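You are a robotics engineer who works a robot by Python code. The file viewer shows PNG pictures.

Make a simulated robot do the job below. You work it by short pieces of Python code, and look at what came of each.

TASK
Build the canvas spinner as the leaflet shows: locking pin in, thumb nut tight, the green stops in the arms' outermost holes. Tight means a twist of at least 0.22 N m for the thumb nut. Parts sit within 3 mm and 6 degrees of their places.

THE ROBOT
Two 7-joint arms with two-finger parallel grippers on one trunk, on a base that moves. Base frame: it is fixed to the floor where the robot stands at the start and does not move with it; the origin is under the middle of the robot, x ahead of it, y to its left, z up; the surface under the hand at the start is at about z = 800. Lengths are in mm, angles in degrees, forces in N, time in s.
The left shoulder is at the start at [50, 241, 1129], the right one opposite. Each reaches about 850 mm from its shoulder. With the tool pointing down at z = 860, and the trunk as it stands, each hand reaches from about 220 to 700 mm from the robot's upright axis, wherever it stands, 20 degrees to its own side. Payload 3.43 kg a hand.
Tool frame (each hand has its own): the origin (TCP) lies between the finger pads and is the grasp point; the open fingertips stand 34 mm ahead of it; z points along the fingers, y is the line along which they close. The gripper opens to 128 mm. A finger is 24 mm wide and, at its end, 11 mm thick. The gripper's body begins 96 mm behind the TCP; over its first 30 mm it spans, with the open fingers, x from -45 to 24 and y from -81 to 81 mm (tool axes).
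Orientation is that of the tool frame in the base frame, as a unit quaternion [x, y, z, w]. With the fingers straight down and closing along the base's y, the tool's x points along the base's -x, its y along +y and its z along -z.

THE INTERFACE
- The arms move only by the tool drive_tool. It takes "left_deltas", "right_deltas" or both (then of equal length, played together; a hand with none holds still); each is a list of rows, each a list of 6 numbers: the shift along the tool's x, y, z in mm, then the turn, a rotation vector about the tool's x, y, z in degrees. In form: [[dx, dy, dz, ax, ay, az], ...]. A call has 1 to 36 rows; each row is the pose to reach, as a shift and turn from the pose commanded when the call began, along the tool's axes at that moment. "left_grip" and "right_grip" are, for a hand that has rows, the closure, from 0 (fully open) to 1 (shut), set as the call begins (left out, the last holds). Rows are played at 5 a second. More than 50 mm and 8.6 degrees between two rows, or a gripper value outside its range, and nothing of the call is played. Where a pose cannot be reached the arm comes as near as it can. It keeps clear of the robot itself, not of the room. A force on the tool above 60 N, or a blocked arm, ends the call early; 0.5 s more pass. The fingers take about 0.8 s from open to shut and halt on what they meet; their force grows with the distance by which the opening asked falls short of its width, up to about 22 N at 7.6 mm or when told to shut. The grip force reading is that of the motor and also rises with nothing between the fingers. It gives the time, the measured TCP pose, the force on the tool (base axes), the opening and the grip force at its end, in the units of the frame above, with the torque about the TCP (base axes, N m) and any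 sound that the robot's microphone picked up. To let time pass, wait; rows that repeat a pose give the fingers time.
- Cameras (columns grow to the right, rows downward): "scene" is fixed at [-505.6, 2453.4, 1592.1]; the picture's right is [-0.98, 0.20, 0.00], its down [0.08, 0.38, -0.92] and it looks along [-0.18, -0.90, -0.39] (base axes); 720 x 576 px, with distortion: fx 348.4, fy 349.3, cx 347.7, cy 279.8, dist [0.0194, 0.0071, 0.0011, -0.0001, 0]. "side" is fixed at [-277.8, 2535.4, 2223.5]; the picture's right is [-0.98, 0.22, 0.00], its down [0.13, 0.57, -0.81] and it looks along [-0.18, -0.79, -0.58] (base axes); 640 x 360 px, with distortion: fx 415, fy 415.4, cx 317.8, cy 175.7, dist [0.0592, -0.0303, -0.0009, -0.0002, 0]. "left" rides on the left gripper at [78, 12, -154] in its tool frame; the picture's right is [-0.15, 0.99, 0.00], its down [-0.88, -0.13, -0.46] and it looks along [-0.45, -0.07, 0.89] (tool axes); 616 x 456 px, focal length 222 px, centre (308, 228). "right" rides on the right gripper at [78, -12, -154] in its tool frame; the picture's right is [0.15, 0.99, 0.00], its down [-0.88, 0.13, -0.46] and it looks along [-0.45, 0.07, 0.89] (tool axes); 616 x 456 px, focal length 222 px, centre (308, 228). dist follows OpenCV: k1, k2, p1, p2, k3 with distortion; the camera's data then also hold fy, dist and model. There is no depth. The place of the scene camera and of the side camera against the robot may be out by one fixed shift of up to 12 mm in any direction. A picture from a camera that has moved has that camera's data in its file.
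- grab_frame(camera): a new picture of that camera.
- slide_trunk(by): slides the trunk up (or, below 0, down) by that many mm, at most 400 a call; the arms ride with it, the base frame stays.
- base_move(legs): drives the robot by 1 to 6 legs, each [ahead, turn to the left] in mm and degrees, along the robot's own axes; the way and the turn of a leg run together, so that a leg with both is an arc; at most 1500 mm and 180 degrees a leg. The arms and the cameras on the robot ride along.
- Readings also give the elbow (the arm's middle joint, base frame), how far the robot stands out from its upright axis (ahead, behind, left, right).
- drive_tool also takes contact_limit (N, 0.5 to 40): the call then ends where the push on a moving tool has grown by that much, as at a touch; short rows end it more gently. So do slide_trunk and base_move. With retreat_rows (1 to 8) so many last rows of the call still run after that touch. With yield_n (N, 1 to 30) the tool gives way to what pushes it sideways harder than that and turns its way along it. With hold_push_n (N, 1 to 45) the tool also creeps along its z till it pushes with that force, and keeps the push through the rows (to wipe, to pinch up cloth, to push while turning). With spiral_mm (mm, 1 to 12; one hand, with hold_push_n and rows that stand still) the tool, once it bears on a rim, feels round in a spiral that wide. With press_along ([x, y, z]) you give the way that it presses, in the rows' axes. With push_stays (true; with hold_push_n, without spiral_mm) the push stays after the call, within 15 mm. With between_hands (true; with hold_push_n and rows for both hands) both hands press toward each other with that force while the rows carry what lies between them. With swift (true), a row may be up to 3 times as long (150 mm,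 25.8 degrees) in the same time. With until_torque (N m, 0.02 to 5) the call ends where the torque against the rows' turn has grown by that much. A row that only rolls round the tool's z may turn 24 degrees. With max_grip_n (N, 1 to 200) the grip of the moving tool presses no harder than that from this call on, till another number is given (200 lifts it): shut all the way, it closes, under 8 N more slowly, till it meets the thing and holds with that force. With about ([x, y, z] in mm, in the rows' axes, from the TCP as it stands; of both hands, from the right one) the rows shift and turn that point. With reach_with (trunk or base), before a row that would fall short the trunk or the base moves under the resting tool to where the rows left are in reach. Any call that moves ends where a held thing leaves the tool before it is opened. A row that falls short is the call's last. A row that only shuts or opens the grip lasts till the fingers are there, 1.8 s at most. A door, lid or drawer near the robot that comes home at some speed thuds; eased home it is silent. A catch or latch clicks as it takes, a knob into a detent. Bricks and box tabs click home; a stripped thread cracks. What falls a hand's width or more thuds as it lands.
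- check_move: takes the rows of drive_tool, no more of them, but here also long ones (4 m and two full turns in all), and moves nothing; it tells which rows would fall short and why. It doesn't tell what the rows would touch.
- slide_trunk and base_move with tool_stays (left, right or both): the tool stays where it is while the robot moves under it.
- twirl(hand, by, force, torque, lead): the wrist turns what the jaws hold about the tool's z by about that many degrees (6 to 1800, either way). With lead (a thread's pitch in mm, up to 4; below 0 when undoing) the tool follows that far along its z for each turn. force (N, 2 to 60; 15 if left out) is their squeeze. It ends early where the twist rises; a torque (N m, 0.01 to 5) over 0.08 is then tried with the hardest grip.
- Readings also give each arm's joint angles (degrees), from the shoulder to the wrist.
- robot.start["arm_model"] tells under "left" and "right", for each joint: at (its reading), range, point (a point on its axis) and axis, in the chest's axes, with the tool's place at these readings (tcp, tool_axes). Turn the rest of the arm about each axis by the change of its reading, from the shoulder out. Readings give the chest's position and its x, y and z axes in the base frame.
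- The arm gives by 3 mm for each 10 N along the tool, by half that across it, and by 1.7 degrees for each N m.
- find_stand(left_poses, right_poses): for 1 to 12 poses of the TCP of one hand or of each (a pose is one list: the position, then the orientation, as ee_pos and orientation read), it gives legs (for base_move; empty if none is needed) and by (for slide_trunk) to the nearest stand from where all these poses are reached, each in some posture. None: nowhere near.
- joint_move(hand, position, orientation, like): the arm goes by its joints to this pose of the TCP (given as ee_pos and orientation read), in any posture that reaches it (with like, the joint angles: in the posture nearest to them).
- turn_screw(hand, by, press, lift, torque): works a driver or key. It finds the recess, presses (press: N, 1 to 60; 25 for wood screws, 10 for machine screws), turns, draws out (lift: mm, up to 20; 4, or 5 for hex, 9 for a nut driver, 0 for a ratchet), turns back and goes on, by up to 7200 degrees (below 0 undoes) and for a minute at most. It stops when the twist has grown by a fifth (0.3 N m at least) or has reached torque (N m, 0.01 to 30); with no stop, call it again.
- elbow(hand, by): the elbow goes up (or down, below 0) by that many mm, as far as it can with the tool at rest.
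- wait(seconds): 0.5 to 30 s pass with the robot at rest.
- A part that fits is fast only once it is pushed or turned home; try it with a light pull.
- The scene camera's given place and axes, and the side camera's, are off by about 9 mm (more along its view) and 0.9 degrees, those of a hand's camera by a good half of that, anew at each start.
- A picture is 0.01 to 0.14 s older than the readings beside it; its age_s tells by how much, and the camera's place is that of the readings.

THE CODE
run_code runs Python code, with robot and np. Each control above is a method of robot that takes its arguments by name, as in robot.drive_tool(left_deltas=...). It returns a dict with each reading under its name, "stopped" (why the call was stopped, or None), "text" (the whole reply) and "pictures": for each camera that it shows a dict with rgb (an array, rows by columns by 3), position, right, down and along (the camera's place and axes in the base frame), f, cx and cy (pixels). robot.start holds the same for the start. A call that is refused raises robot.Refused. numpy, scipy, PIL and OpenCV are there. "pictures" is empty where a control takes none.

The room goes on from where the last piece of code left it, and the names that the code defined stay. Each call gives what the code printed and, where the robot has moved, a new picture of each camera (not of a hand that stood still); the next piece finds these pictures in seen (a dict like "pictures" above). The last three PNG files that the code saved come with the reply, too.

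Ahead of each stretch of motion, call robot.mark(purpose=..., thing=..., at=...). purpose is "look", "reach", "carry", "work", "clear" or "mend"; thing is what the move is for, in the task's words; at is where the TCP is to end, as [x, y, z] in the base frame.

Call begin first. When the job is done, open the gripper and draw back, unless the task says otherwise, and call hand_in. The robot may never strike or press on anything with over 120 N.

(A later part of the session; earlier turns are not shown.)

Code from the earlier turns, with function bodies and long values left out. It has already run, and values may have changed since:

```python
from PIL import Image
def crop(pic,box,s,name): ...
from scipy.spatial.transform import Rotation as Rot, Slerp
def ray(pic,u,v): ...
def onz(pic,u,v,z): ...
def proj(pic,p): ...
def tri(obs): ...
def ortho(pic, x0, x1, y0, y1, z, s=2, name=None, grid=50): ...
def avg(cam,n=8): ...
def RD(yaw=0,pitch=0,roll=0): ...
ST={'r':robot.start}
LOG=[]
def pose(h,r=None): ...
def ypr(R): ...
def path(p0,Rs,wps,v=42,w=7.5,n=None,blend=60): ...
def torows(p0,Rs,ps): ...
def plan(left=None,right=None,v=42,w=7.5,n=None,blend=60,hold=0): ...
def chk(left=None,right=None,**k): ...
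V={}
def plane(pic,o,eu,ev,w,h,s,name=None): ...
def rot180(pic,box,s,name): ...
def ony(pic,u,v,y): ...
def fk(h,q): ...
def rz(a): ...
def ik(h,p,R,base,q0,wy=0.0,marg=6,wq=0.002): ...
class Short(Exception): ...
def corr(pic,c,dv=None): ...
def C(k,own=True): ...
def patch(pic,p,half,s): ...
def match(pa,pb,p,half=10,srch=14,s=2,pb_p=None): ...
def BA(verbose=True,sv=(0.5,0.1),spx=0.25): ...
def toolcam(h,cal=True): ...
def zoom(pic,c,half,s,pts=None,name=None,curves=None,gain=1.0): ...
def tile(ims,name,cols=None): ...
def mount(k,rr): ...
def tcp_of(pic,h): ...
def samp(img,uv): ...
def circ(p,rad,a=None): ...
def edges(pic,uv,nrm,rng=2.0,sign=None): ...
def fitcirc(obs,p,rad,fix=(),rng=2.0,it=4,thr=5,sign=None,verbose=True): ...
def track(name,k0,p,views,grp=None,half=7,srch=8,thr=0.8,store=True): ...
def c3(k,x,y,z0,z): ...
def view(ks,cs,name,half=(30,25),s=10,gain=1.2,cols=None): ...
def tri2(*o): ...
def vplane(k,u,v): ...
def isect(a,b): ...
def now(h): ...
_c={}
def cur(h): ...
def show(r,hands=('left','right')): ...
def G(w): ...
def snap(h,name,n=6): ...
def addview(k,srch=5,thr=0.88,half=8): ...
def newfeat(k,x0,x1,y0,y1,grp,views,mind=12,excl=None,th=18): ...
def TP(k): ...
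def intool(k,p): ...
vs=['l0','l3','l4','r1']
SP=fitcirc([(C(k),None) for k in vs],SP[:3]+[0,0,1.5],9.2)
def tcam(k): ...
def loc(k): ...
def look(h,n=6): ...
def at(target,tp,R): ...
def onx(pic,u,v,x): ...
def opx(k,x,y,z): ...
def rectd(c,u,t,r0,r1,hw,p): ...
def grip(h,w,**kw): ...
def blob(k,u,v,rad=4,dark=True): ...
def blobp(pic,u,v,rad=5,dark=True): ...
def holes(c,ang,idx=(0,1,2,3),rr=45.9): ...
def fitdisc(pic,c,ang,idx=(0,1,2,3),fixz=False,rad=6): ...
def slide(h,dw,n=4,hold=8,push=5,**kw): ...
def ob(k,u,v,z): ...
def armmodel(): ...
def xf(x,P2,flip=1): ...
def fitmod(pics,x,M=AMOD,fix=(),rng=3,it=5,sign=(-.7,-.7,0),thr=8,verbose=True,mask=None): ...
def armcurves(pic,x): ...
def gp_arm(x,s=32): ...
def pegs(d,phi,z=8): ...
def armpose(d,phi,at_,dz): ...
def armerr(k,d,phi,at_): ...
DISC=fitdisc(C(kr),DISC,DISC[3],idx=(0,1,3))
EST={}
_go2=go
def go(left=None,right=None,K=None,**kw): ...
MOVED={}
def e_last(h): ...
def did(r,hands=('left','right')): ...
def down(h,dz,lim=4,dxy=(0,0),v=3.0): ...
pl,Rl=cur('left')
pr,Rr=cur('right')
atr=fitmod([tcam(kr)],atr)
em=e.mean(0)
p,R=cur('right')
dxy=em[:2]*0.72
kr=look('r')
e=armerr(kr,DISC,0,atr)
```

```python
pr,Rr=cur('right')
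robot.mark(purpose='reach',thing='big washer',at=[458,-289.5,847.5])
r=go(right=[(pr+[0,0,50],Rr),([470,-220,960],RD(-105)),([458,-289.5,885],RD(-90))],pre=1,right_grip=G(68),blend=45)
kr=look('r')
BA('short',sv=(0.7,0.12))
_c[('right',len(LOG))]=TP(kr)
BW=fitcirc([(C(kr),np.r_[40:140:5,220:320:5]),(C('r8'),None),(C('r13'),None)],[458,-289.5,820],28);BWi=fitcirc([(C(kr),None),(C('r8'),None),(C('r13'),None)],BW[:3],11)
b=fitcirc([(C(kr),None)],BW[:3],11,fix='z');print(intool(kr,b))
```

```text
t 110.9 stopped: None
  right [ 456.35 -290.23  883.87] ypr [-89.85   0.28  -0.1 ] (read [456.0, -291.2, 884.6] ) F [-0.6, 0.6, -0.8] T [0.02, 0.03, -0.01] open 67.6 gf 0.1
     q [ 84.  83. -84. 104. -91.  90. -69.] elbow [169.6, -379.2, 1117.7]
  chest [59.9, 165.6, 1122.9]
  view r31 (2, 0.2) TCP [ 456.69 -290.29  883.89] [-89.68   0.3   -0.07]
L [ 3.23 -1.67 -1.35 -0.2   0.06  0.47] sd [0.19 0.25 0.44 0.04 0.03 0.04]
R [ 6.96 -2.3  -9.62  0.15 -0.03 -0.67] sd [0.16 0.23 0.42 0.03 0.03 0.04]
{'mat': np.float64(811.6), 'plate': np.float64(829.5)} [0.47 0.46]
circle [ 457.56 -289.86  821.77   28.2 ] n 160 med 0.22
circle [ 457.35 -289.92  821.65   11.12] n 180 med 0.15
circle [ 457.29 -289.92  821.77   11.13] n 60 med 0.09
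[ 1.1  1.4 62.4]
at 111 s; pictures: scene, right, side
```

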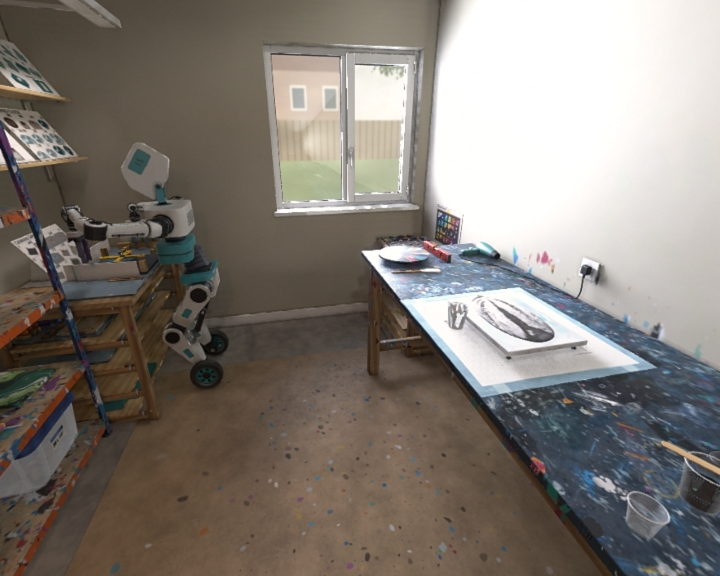

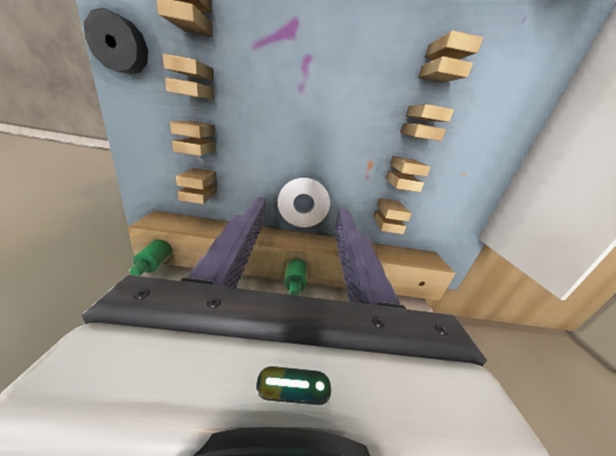

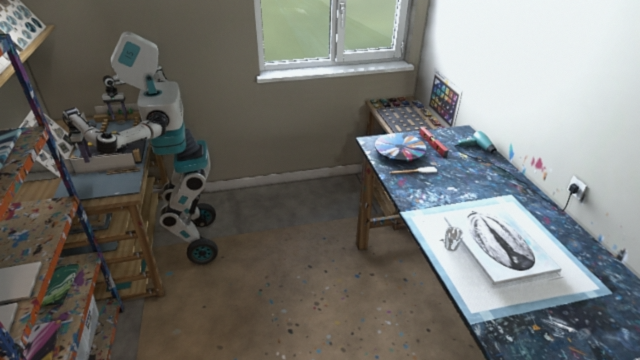

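```python
for k in('r19','r23','r24','r25'): d=fitdisc(C(k),DISC+[0,0,1,0],DISC[3],idx=(0,1,3))
SP=fitcirc([(C(k),None) for k in vs],SP[:3]+[0,0,.9],9.2)
DISC=np.array([SP[0],SP[1],871.5,44.9])
r=go(right=[([457.3,-289.9,847.5],RD(-90))],v=15)
kr=look('r');b=fitcirc([(tcam(kr),None)],[0,0,25.8],11.1,fix='z')
assert np.linalg.norm(b[:2])<3
r=grip('right',44)
kr=look('r');b=fitcirc([(tcam(kr),None)],b[:3],11.1,fix='z');b2=fitcirc([(tcam(kr),None)],b[:3],28.15,fix='r')
assert 53<r['right_opening']<57
robot.mark(purpose='carry',thing='big washer',at=[451,85.5,917.5])
wb=np.array([b[0],b[1],35.8]);R9=RD(-90)
r=go(right=[([457,-285,935],R9),([453,-100,975],R9),([451,70,972],R9),(at([SP[0],SP[1],908],wb,R9),R9)],blend=45)
kr=look('r');b=fitcirc([(tcam(kr),None)],b[:3],11.1,fix='z');b2=fitcirc([(tcam(kr),None)],b[:3],28.15,fix='r')
print(intool(kr,[SP[0],SP[1],889.5]))
tile([zoom(V[kr],(303,210),(55,50),9,gain=1.2)],'a.png')
```

```text
disc [450.48  85.24 870.84  45.65] res 0.07
disc [450.34  85.35 870.82  44.95] res 0.09
disc [450.18  85.43 871.01  44.82] res 0.23
disc [450.16  85.39 871.23  44.73] res 0.26
circle [449.82  85.5  860.61   9.22] n 240 med 0.2
t 112.4 stopped: None
  right [ 457.58 -288.65  848.48] ypr [-89.94   0.14  -0.04] (read [456.7, -288.3, 848.5] ) F [0.6, 0.1, 1.2] T [0.0, 0.01, 0.0] open 67.6 gf 0.1
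     q [ 80.  82. -86. 104. -93.  84. -69.] elbow [171.1, -381.6, 1113.9]
  chest [59.9, 165.6, 1122.9]
  view r32 (1, 0.06) TCP [ 456.95 -288.96  848.43] [-89.97   0.17  -0.12]
circle [-0.65  0.45 25.8  11.19] n 60 med 0.0
t 113.2 stopped: None
  right [ 457.45 -288.72  848.36] ypr [-89.94   0.12  -0.05] (read [456.6, -288.3, 848.4] ) F [0.1, -0.3, -0.1] T [-0.02, 0.0, 0.0] open 55.2 gf 22.2
     q [ 80.  82. -86. 104. -93.  84. -69.] elbow [171.1, -381.6, 1113.9]
  chest [59.9, 165.6, 1122.9]
  view r33 (1, 0.06) TCP [ 456.84 -289.03  848.31] [-89.97   0.16  -0.13]
circle [-0.66 -0.07 25.8  11.18] n 60 med 0.01
circle [-0.91 -0.12 26.21 28.15] n 60 med 0.09
t 116.5 stopped: None
  right [451.12  84.2  945.26] ypr [-90.01  -0.45   0.31] (read [449.8, 85.2, 945.9] ) F [-1.2, 0.1, -0.6] T [0.0, 0.01, 0.02] open 55.0 gf 22.0
     q [ 94.  30. -84. 111. -84.  96.  -8.] elbow [388.3, -209.8, 1147.2]
  chest [60.6, 164.4, 1124.0]
  view r34 (18, 0.12) TCP [450.67  84.38 945.94] [-89.99  -0.38   0.25]
circle [-0.72 -0.1  25.8  11.21] n 59 med 0.1
circle [-0.97 -0.08 26.75 28.15] n 60 med 0.11
[ 0.7 -1.1 56.4]
at 116 s; pictures: scene, right, side, a.png
```

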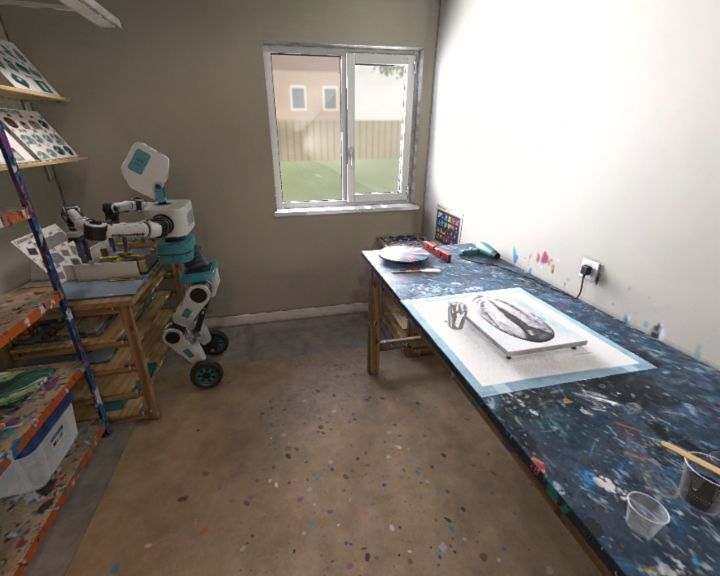

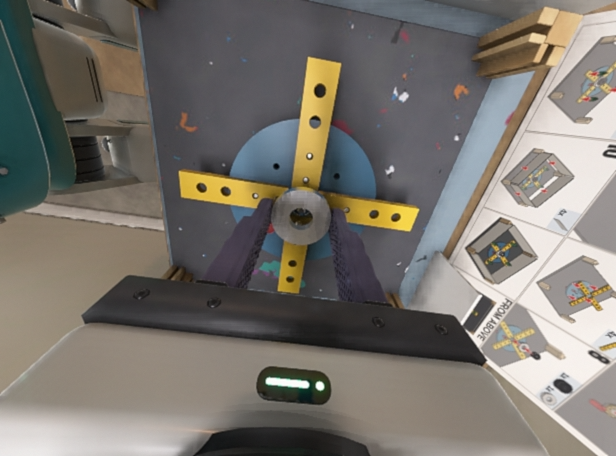

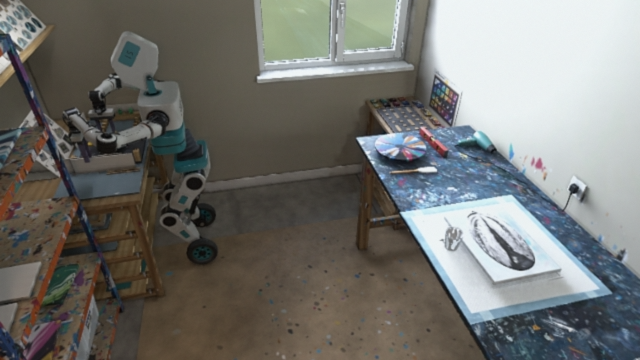

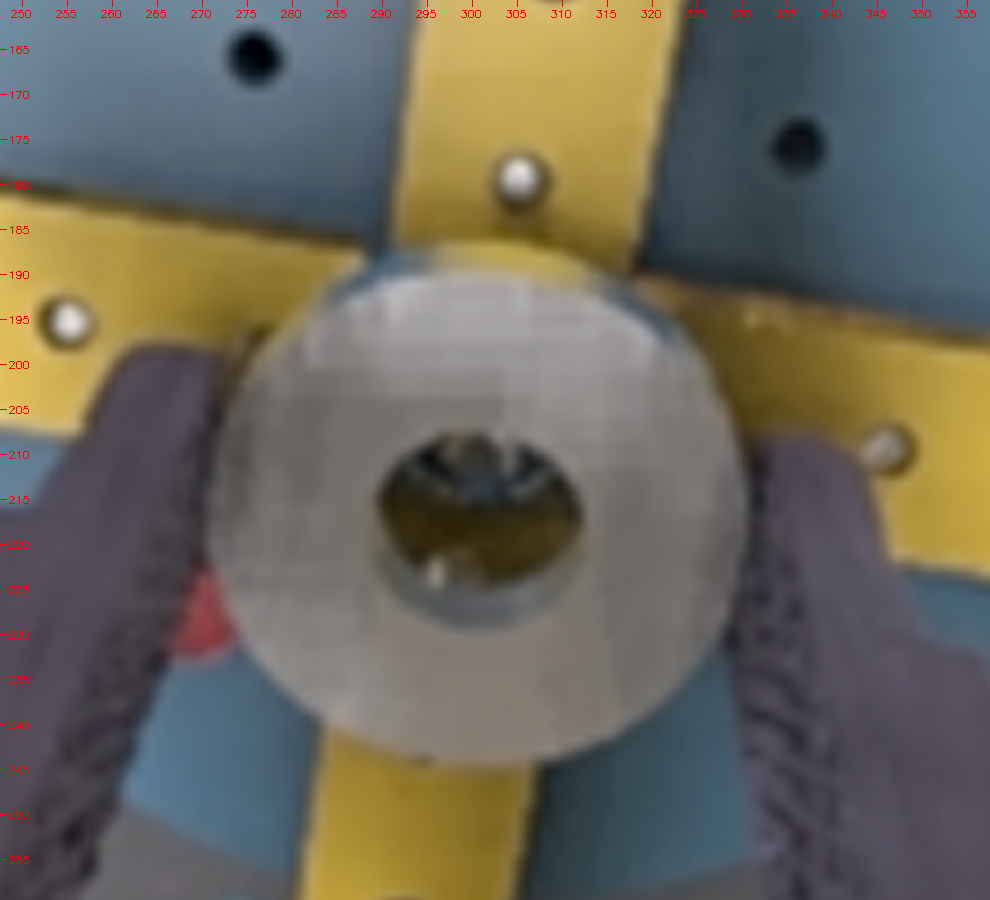

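```python
d=fitdisc(C(kr),DISC,DISC[3],idx=(0,1),fixz=True)
DISC[:2]=(d[:2]+DISC[:2])/2;print(DISC)
wb=np.array([-0.85,-0.1,36.3])
r=go(right=[(at([d[0],d[1],893],wb,R9),R9)],n=5)
kr=look('r');d=fitdisc(C(kr),DISC,DISC[3],idx=(0,1),fixz=True)
e=np.r_[d[:2],881.5]-(TP(kr)[0]+TP(kr)[1]@wb);print('err',e)
if np.linalg.norm(e[:2])<1.5:
    robot.mark(purpose='work',thing='big washer',at=[451,86,917.5])
    r=go(right=[(at([d[0],d[1],891.5],wb,R9),R9),(at([d[0],d[1],880],wb,R9),R9)],v=2.6,blend=0,contact_limit=5,comp=False)
    kr=look('r');d=fitdisc(C(kr),DISC,DISC[3],idx=(0,1),fixz=True)
    e=np.r_[d[:2],881.5]-(TP(kr)[0]+TP(kr)[1]@wb);print('err',e)
tile([zoom(V[kr],(303,210),(55,50),9,gain=1.2)],'a.png')
```

```text
disc [450.42  85.45 871.5   45.03] res 0.18
[450.1  85.5 871.5  44.9]
t 117.8 stopped: None
  right [450.87  85.76 928.99] ypr [-90.02   0.13   0.11] (read [451.5, 86.2, 929.0] ) F [0.4, 0.5, -1.2] T [0.01, -0.07, 0.01] open 55.0 gf 21.9
     q [ 93.  29. -85. 111. -86.  95.  -8.] elbow [391.6, -208.3, 1141.8]
  chest [60.7, 164.3, 1124.0]
  view r35 (17, 0.1) TCP [451.21  86.24 928.75] [-89.99   0.09   0.12]
disc [450.19  85.59 871.5   45.22] res 0.4
err [ -1.    0.3 -10.9]
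t 119.6 stopped: None
  right [449.28  87.95 917.13] ypr [-90.02  -0.06   0.04] (read [451.2, 86.7, 916.7] ) F [0.1, -0.8, 3.2] T [0.02, 0.07, -0.02] open 55.0 gf 22.1
     q [ 92.  29. -86. 111. -87.  94.  -8.] elbow [392.1, -206.6, 1132.8]
  chest [60.6, 164.4, 1124.1]
  view r36 (17, 0.11) TCP [450.7   87.08 917.39] [-89.99   0.1    0.15]
disc [450.31  85.7  871.5   44.91] res 0.28
err [-0.4 -0.5  0.4]
at 120 s; pictures: scene, right, side, a.png
```

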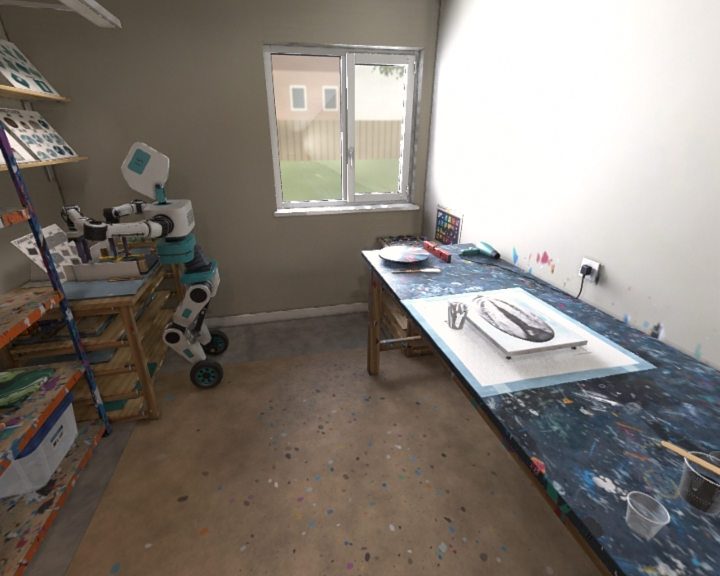

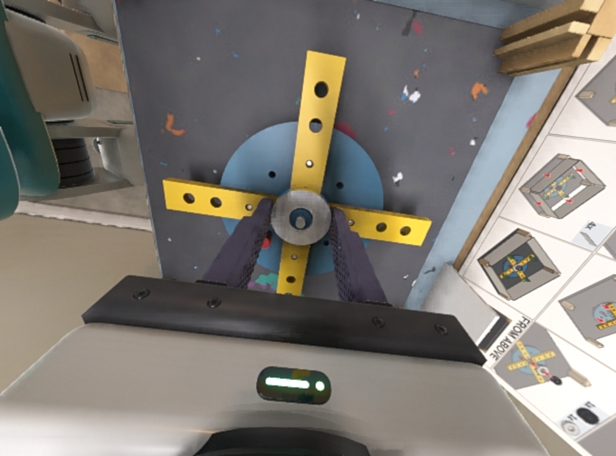

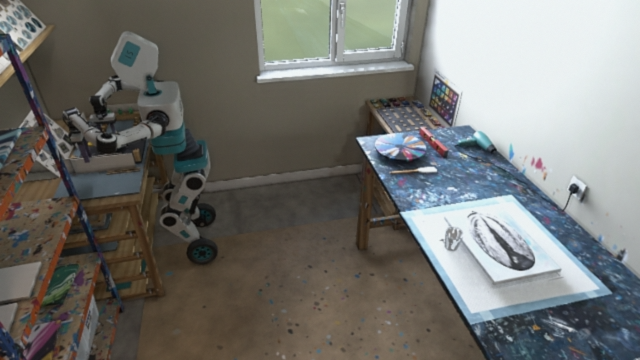

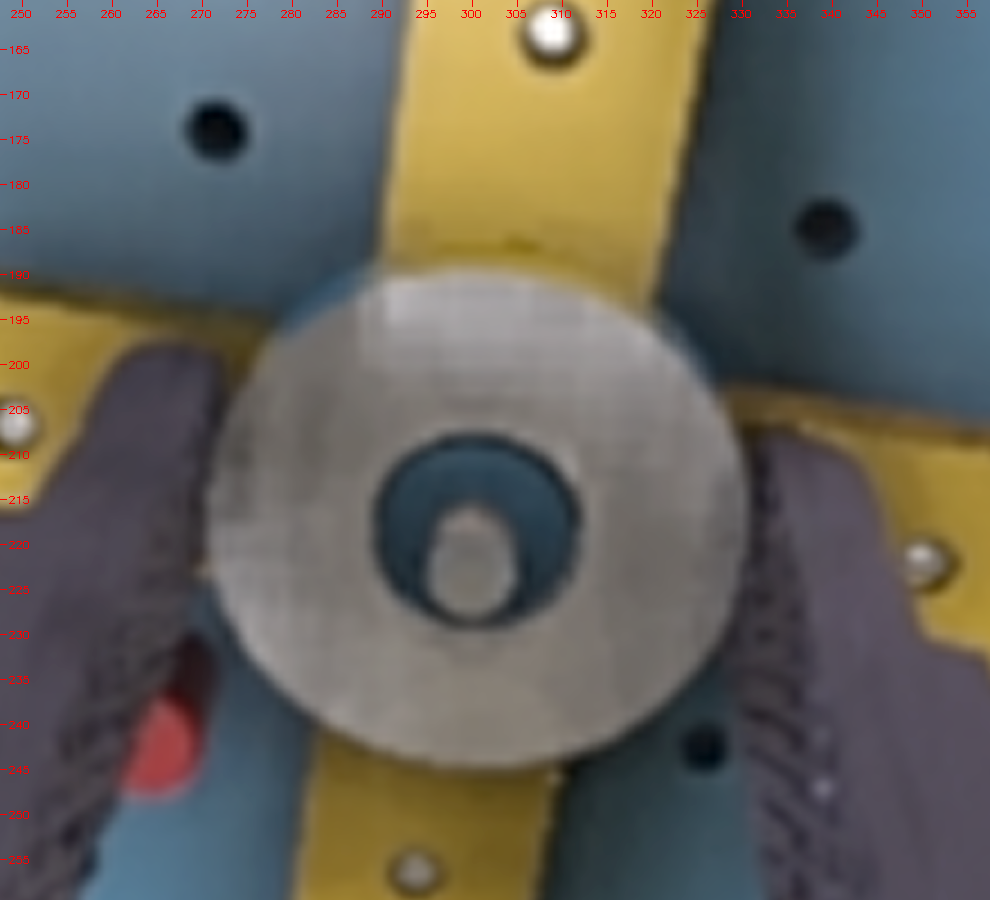

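```python
ks=['r31','r1','l25','r0']
nh=fitcirc([(C(k),None) for k in ks],[288.6,-178.7,825],4.0,rng=2.5)
NU=fitcirc([(C(k),None) for k in ks],nh[:3],19.5,rng=2)
tile([ortho(C(k),260,320,-210,-150,nh[2],10,grid=10)**1 for k in('r31','r0')],'a.png')
im=np.array(Image.open('a.png'));Image.fromarray((255*(im/255.)**0.55).astype(np.uint8)).save('a.png')
for tz in(1123,1223):
    for yaw in(0,-45,-90):
        q,e,pts=ik('right',np.array([288.6,-178.7,848]),RD(yaw),(60,165.5,0.3,tz),np.array(r['right_joint angles']),marg=1)
        print(tz,yaw,e.round(1),q.round(),pts[3].round())
print(robot.find_stand(right_poses=[[288.6,-178.7,848,*Rot.from_matrix(RD(-45)).as_quat()],[288.6,-178.7,880,*Rot.from_matrix(RD(-45)).as_quat()]])['text'])
```

```text
circle [ 287.72 -179.15  825.38    3.91] n 240 med 0.28
circle [ 287.64 -179.11  825.1    19.35] n 231 med 0.28
1123 0 13.5 [   5.  114.  -27.  143.  -88.   59. -135.] [ 121. -362. 1242.]
1123 -45 13.5 [ 10. 111. -31. 143. -89.  63. -90.] [ 113. -369. 1224.]
1123 -90 13.5 [  5. 113. -28. 143. -88.  59. -45.] [ 119. -363. 1239.]
1223 0 0.0 [  69.   93. -106.  140. -120.   66. -126.] [ 115. -386. 1216.]
1223 -45 0.0 [  69.   93. -107.  140. -120.   66.  -81.] [ 115. -386. 1216.]
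1223 -90 0.0 [  70.   93. -108.  140. -120.   66.  -36.] [ 115. -386. 1216.]
legs: []
by: 100.0
at 120 s; pictures: scene, side, a.png
```

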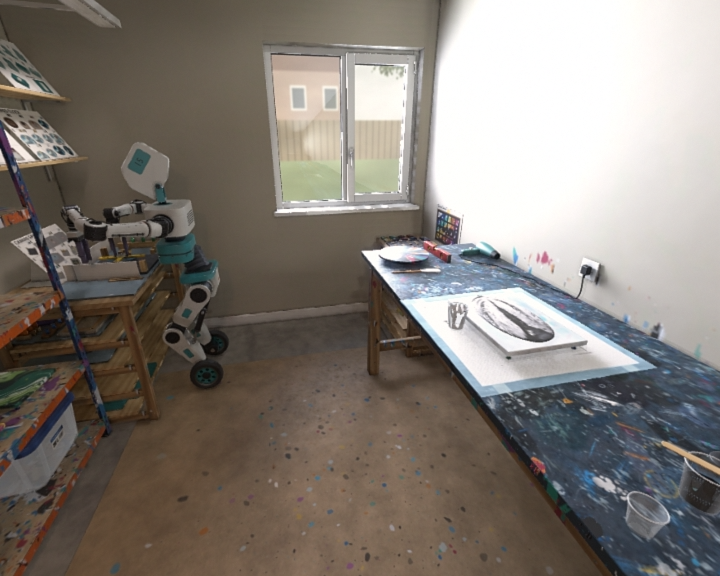

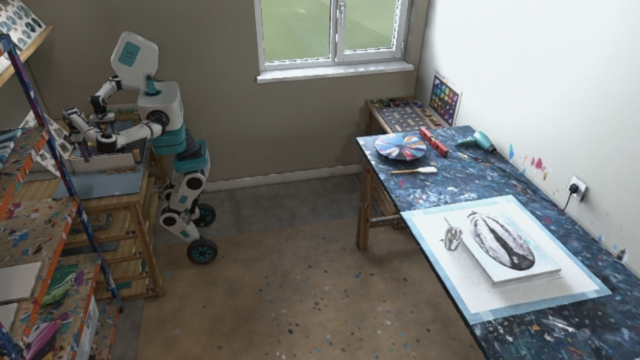

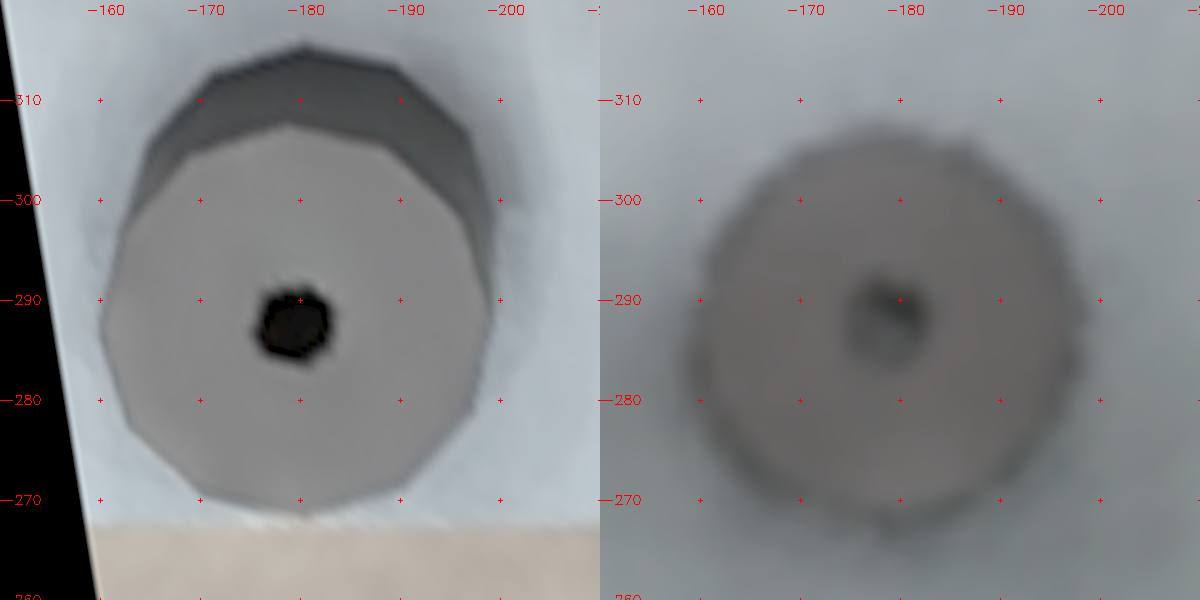

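```python
robot.mark(purpose='clear',thing='big washer',at=[451,87,1015])
r=grip('right',66)
r=did(robot.slide_trunk(by=98))
Rn=RD(-43)
robot.mark(purpose='reach',thing='thumb nut',at=[287.7,-179.1,848])
T=[([370,-130,975],RD(-60)),([305,-192,905],Rn),([289,-180,866],Rn)]
chk(right=T)
r=go(right=T,right_grip=G(52),blend=40)
kr=look('r')
nh=fitcirc([(C(kr),None)],nh[:3],3.9,fix='z');NU=fitcirc([(C(kr),None)],nh[:3],19.5,fix='z');print(intool(kr,nh),intool(kr,NU))
tile([zoom(V[kr],(303,205),(50,40),10,gain=1.8)],'a.png')
```

```text
t 120.4 stopped: None
  right [450.39  87.4  916.48] ypr [-89.96   0.19   0.09] (read [450.6, 87.1, 915.9] ) F [0.4, -0.5, -0.1] T [-0.01, -0.02, 0.0] open 66.2 gf 0.1
     q [ 91.  29. -86. 111. -87.  94.  -8.] elbow [390.7, -207.2, 1132.4]
  chest [60.7, 164.4, 1124.0]
t 122.2 stopped: None
  left [ 491.23  410.44 1091.46] ypr [-0.09  0.28  0.1 ] (read [490.4, 409.3, 1091.7] ) F [0.8, 0.8, 1.0] T [0.01, 0.04, 0.02] open 38.5 gf 0.0
     q [ 104.   52.  -88.  107.  102. -100.   55.] elbow [307.9, 638.4, 1274.4]
  right [ 450.74   86.37 1013.72] ypr [-90.07   0.15   0.05] (read [452.0, 87.7, 1014.6] ) F [-0.2, 0.7, 0.0] T [-0.01, 0.01, 0.0] open 66.2 gf 0.0
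     q [ 92.  29. -86. 111. -87.  94.  -8.] elbow [389.0, -209.2, 1229.4]
  chest [60.7, 165.9, 1222.5]
12 rows: every row is in reach
t 124.9 stopped: None
  right [ 287.97 -177.32  865.79] ypr [-43.06  -0.11   0.17] (read [288.6, -178.5, 865.4] ) F [0.1, 0.7, -0.1] T [-0.02, -0.01, 0.01] open 52.0 gf 0.1
     q [  66.   95. -100.  142. -116.   68.  -85.] elbow [106.0, -386.7, 1220.8]
  chest [60.4, 165.8, 1222.6]
  view r37 (17, 0.11) TCP [ 288.05 -177.2   865.39] [-43.06  -0.03   0.04]
circle [ 287.28 -178.53  825.38    4.41] n 57 med 0.2
circle [ 287.73 -179.48  825.38   19.48] n 58 med 0.26
[-0.4 -1.5 40. ] [-1.3 -1.9 40. ]
at 125 s; pictures: scene, right, left, side, a.png
```

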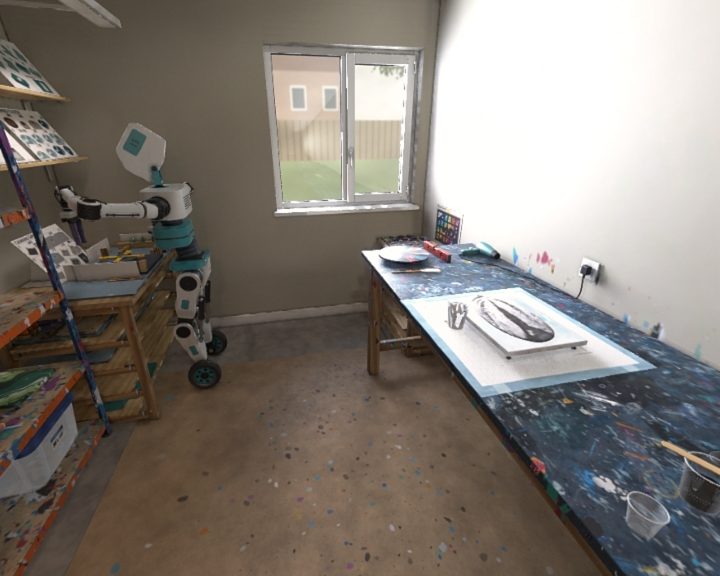

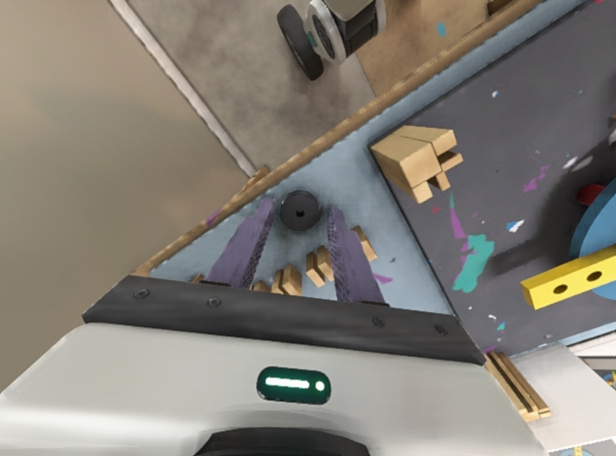

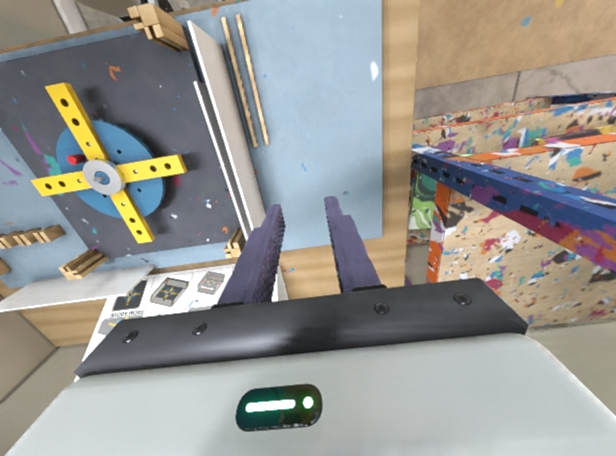

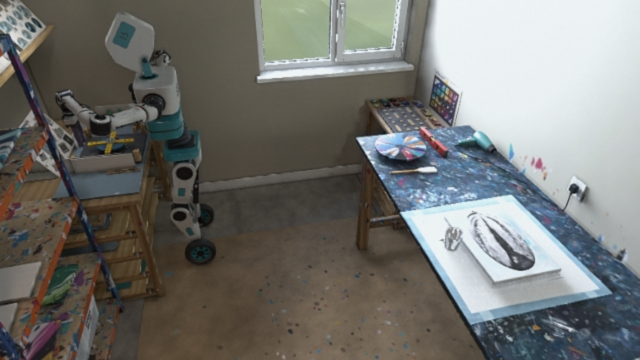

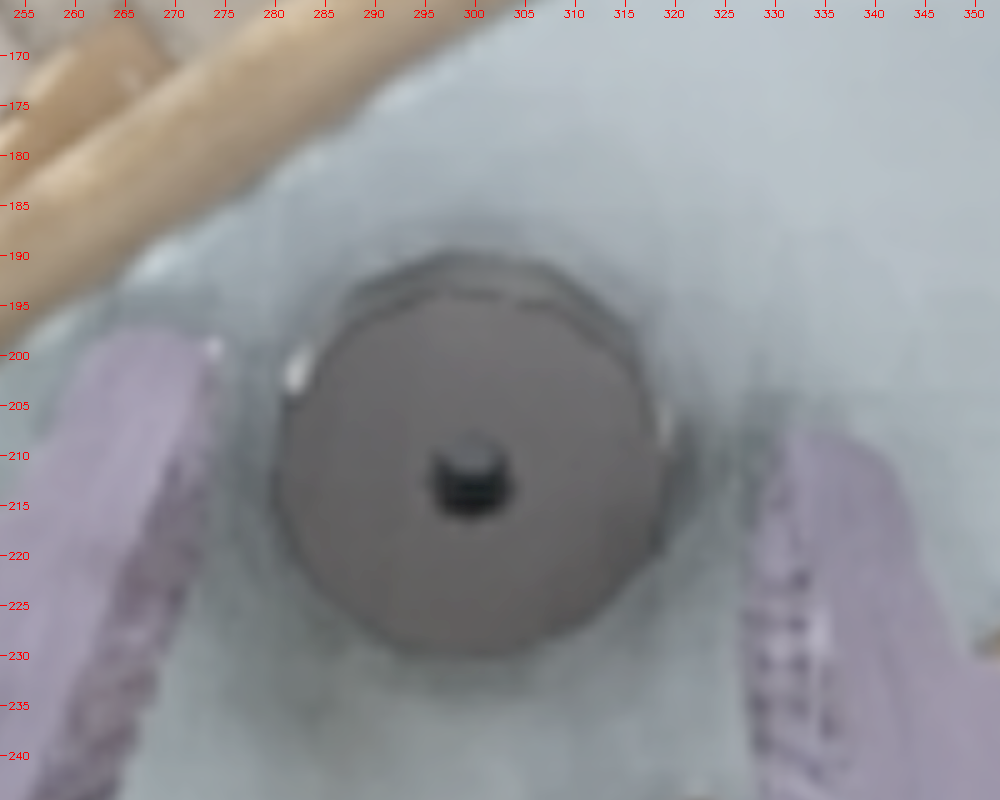

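```python
r=go(right=[([287.6,-179.1,860],Rn),([287.6,-179.1,848.5],Rn)],n=5,blend=0)
kr=look('r')
def poly12(rad=19.3):
    M=[]
    for i in range(12):
        a=np.radians(30*i);n=np.array([np.cos(a),np.sin(a)]);t=np.array([-n[1],n[0]])
        for s in(-3.5,-1.8,0,1.8,3.5): M.append([*(rad*n+s*t),*n])
    return np.array(M)
NM=poly12()
nt=fitmod([tcam(kr)],[0,0,23,0],NM,fix='z',sign=(.58,.58,.58),thr=2,mask=NM[:,0]<10,rng=2.5)
nh=fitcirc([(tcam(kr),np.arange(80,280,6))],nt[:3],4.0,fix='z')
tile([zoom(tcam(kr),(303,215),(50,40),10,gain=1.8,curves=[proj(tcam(kr),xf(nt,circ([0,0,0],20,np.arange(15,376,30))[:,:2])),proj(tcam(kr),circ(nt,4.1))])],'a.png')
```

```text
t 126.1 stopped: None
  right [ 287.93 -179.53  848.57] ypr [-43.07  -0.01  -0.05] (read [288.3, -179.6, 849.7] ) F [0.1, -0.1, -0.1] T [-0.01, -0.01, 0.0] open 52.0 gf 0.1
     q [  64.   93. -101.  140. -119.   66.  -84.] elbow [113.1, -385.1, 1214.8]
  chest [60.5, 165.8, 1222.5]
  view r38 (15, 0.1) TCP [ 287.92 -179.28  848.92] [-43.16  -0.01  -0.02]
model [ 0.69 -0.13 23.   -2.37] n 38 med 0.19
circle [ 1.06  0.16 23.    4.22] n 34 med 0.09
at 126 s; pictures: scene, right, side, a.png
```

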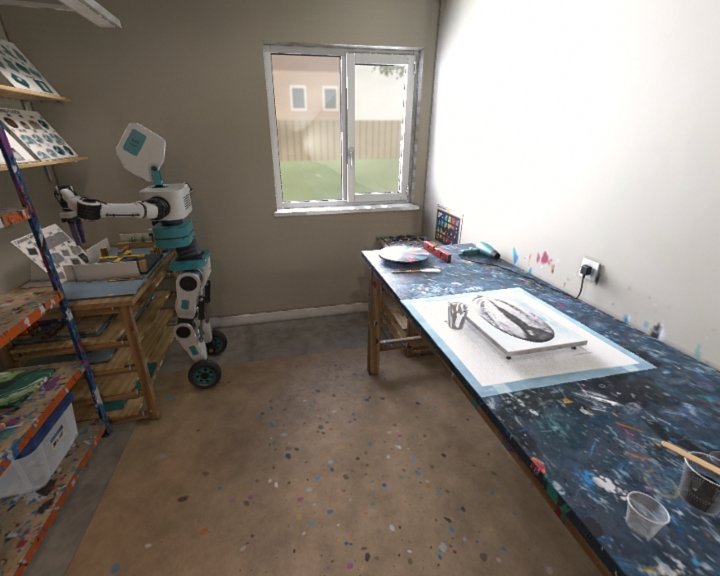

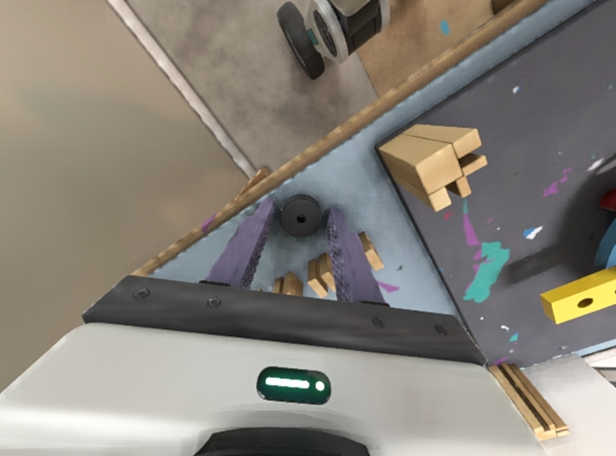

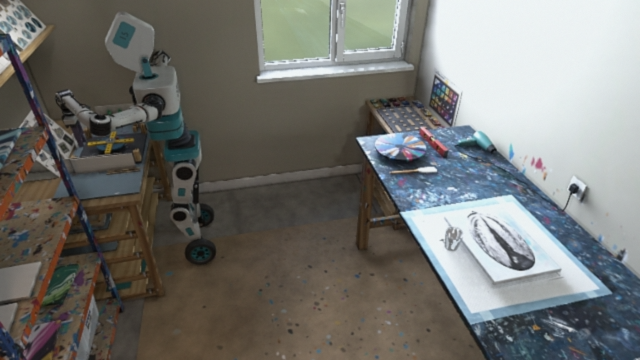

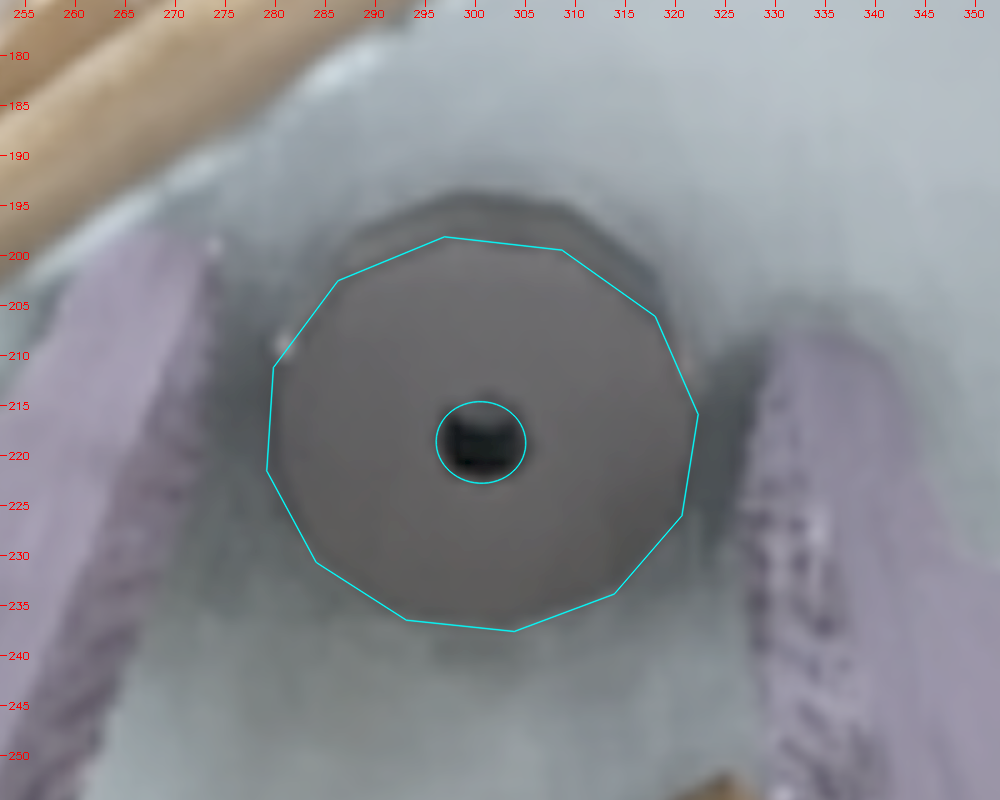

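```python
r=grip('right',26)
kr=look('r');nt=fitmod([tcam(kr)],[0.5,0,23.2,0],NM,fix='z',sign=(.58,.58,.58),thr=2,mask=NM[:,0]<10,rng=2)
nh=fitcirc([(tcam(kr),np.arange(80,280,6))],nt[:3],4.2,fix='zr')
assert 36<r['right_opening']<41
# stud top from earlier views
ST0=fitcirc([(C(k),None) for k in('r23','r24','r25','r28','l20','l21')],[450.3,85.4,901],3.8,rng=2)
wn=np.array([0.5,0,37.2]);Rn2=RD(35)
robot.mark(purpose='carry',thing='thumb nut',at=[450.5,85.5,938])
T=[([292,-181,868],Rn),([310,-186,905],Rn),([375,-130,975],RD(-15)),([445,60,985],RD(30)),([450.5,85.7,965],Rn2),(at([450.3,85.6,910],wn,Rn2),Rn2)]
r=go(right=T,blend=30)
kr=look('r');kl=look('l')
nt=fitmod([tcam(kr)],nt,NM,fix='z',sign=(.58,.58,.58),thr=2,mask=NM[:,0]<10,rng=2)
tile([zoom(V[kr],(303,205),(60,55),7,gain=1.4),zoom(V[kl],(100,180),(50,50),7,gain=1.3)],'a.png')
```

```text
t 126.9 stopped: None
  right [ 287.82 -179.54  848.47] ypr [-43.08  -0.01  -0.06] (read [288.3, -179.6, 849.6] ) F [0.2, 0.0, -0.1] T [0.0, -0.01, 0.01] open 38.0 gf 22.1
     q [  64.   93. -101.  140. -119.   66.  -84.] elbow [113.1, -385.1, 1214.8]
  chest [60.5, 165.8, 1222.5]
  view r39 (15, 0.12) TCP [ 287.85 -179.24  848.79] [-43.19   0.01  -0.01]
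model [ 0.39 -0.36 23.2  -2.63] n 41 med 0.19
circle [ 0.84 -0.   23.2   4.2 ] n 34 med 0.09
circle [450.52  85.4  903.44   3.2 ] n 356 med 0.2
t 130.3 stopped: None
  right [449.85  86.66 948.26] ypr [35.14  0.22  0.3 ] (read [450.5, 86.1, 948.4] ) F [0.4, -0.1, -0.3] T [-0.01, 0.0, 0.02] open 38.0 gf 21.9
     q [  84.   30.  -91.  111.  -96.   88. -133.] elbow [388.0, -209.9, 1193.9]
  chest [59.4, 166.5, 1223.3]
  view r40 (23, 0.12) TCP [450.47  86.29 948.79] [35.14  0.23  0.24]
  view l29 (16, 0.12) TCP [ 491.11  409.35 1091.88] [-0.13  0.18  0.2 ]
model [ 0.98 -0.1  23.2   1.5 ] n 41 med 0.15
at 130 s; pictures: scene, right, side, a.png
```

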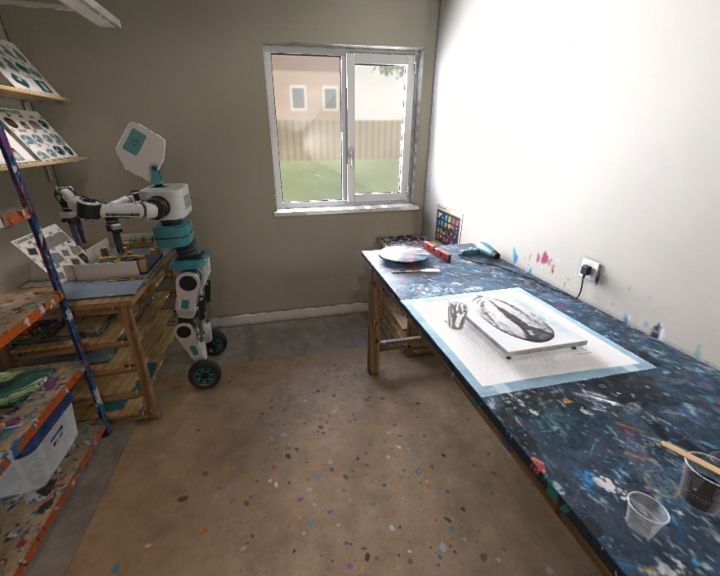

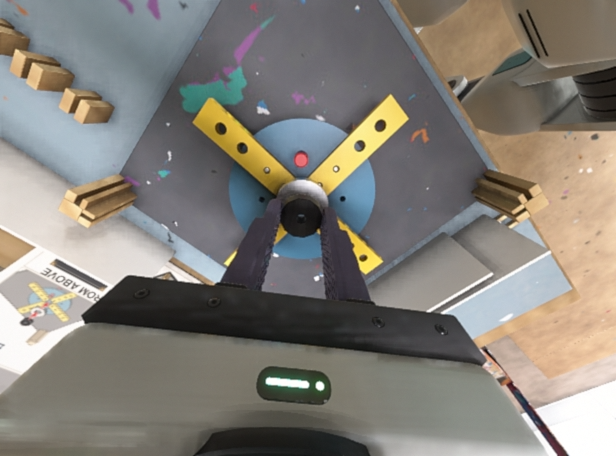

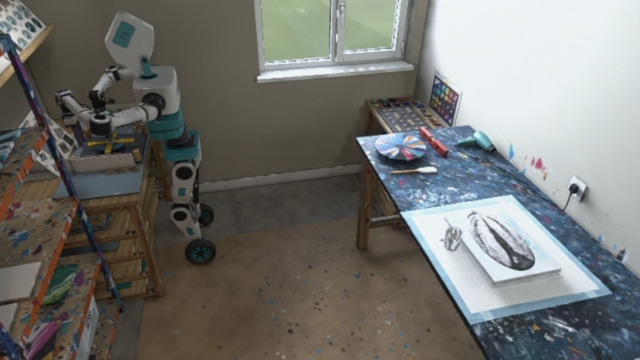

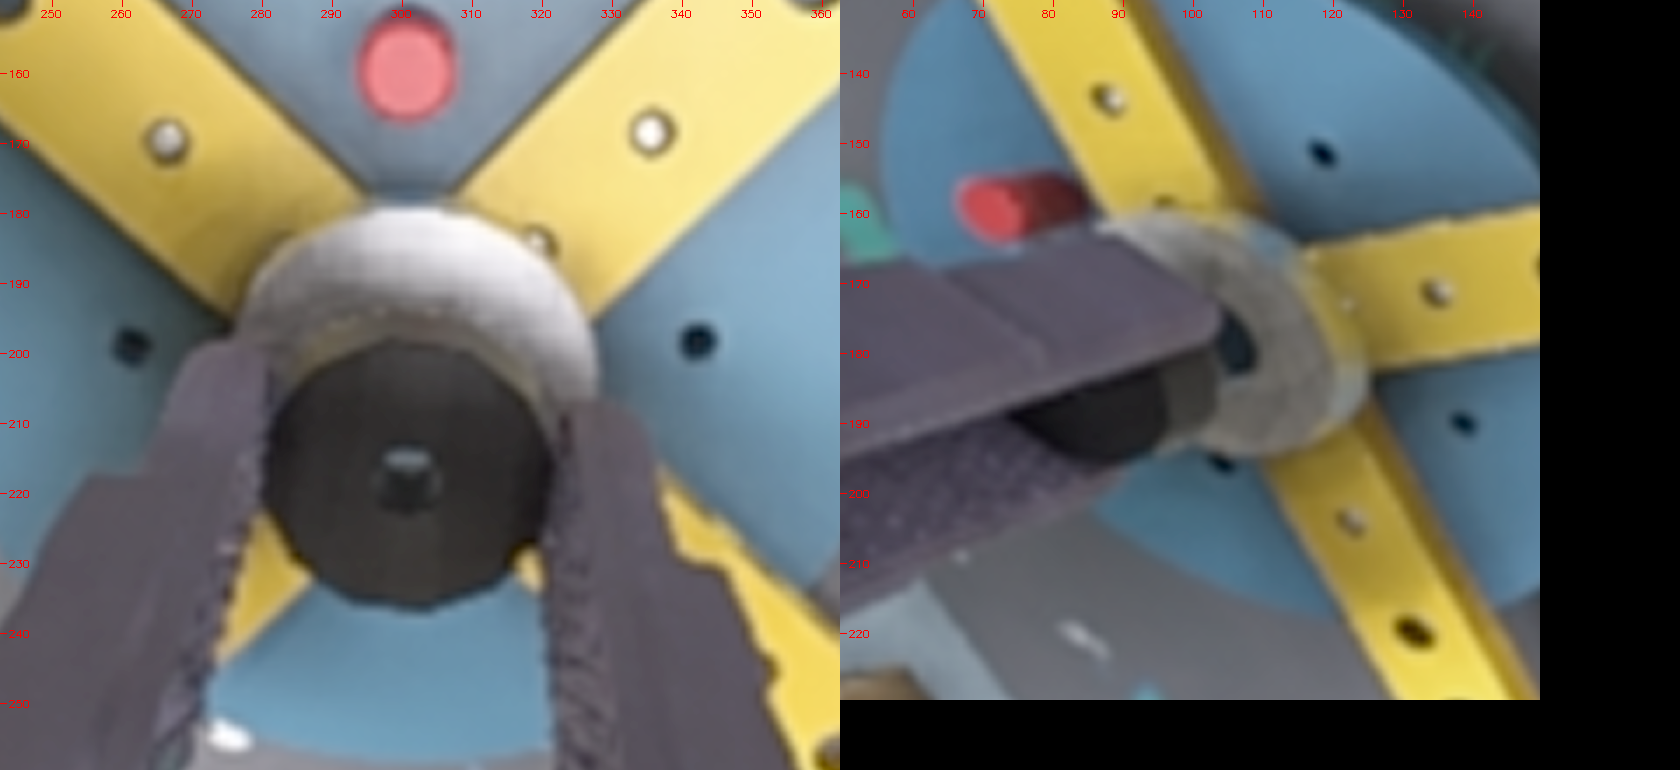

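```python
d=fitdisc(C(kr),DISC,DISC[3],idx=(1,3),fixz=True)
wn=np.array([0.85,-0.1,37.2]);sx=(d[:2]+ST0[:2])/2
print('err',np.r_[sx,903.4]-(TP(kr)[0]+TP(kr)[1]@wn))
robot.mark(purpose='work',thing='thumb nut',at=[451,86,938])
r=go(right=[(at([*sx,907],wn,Rn2),Rn2),(at([*sx,897],wn,Rn2),Rn2)],v=2.3,blend=0,contact_limit=3,comp=False)
kr=look('r');d=fitdisc(C(kr),DISC,DISC[3],idx=(1,3),fixz=True)
print('err',np.r_[d[:2],903.4]-(TP(kr)[0]+TP(kr)[1]@wn))
tile([zoom(V[kr],(303,205),(60,55),7,gain=1.4)],'a.png')
```

```text
disc [449.34  86.16 871.5   44.05] res 1.19
err [ 0.1 -0.2 -8.2]
t 132.3 stopped: None
  right [449.55  87.56 934.09] ypr [35.06 -0.15 -0.04] (read [450.6, 86.4, 932.6] ) F [-0.1, -0.9, -1.0] T [-0.01, 0.01, -0.03] open 38.0 gf 22.2
     q [  83.   29.  -92.  111.  -98.   87. -133.] elbow [388.8, -209.9, 1190.6]
  chest [59.6, 166.5, 1223.3]
  view r41 (23, 0.15) TCP [450.2   86.36 933.57] [35.06 -0.2  -0.13]
disc [448.92  85.68 871.5   44.03] res 0.73
err [-0.6  0.   7. ]
at 132 s; pictures: scene, right, side, a.png
```

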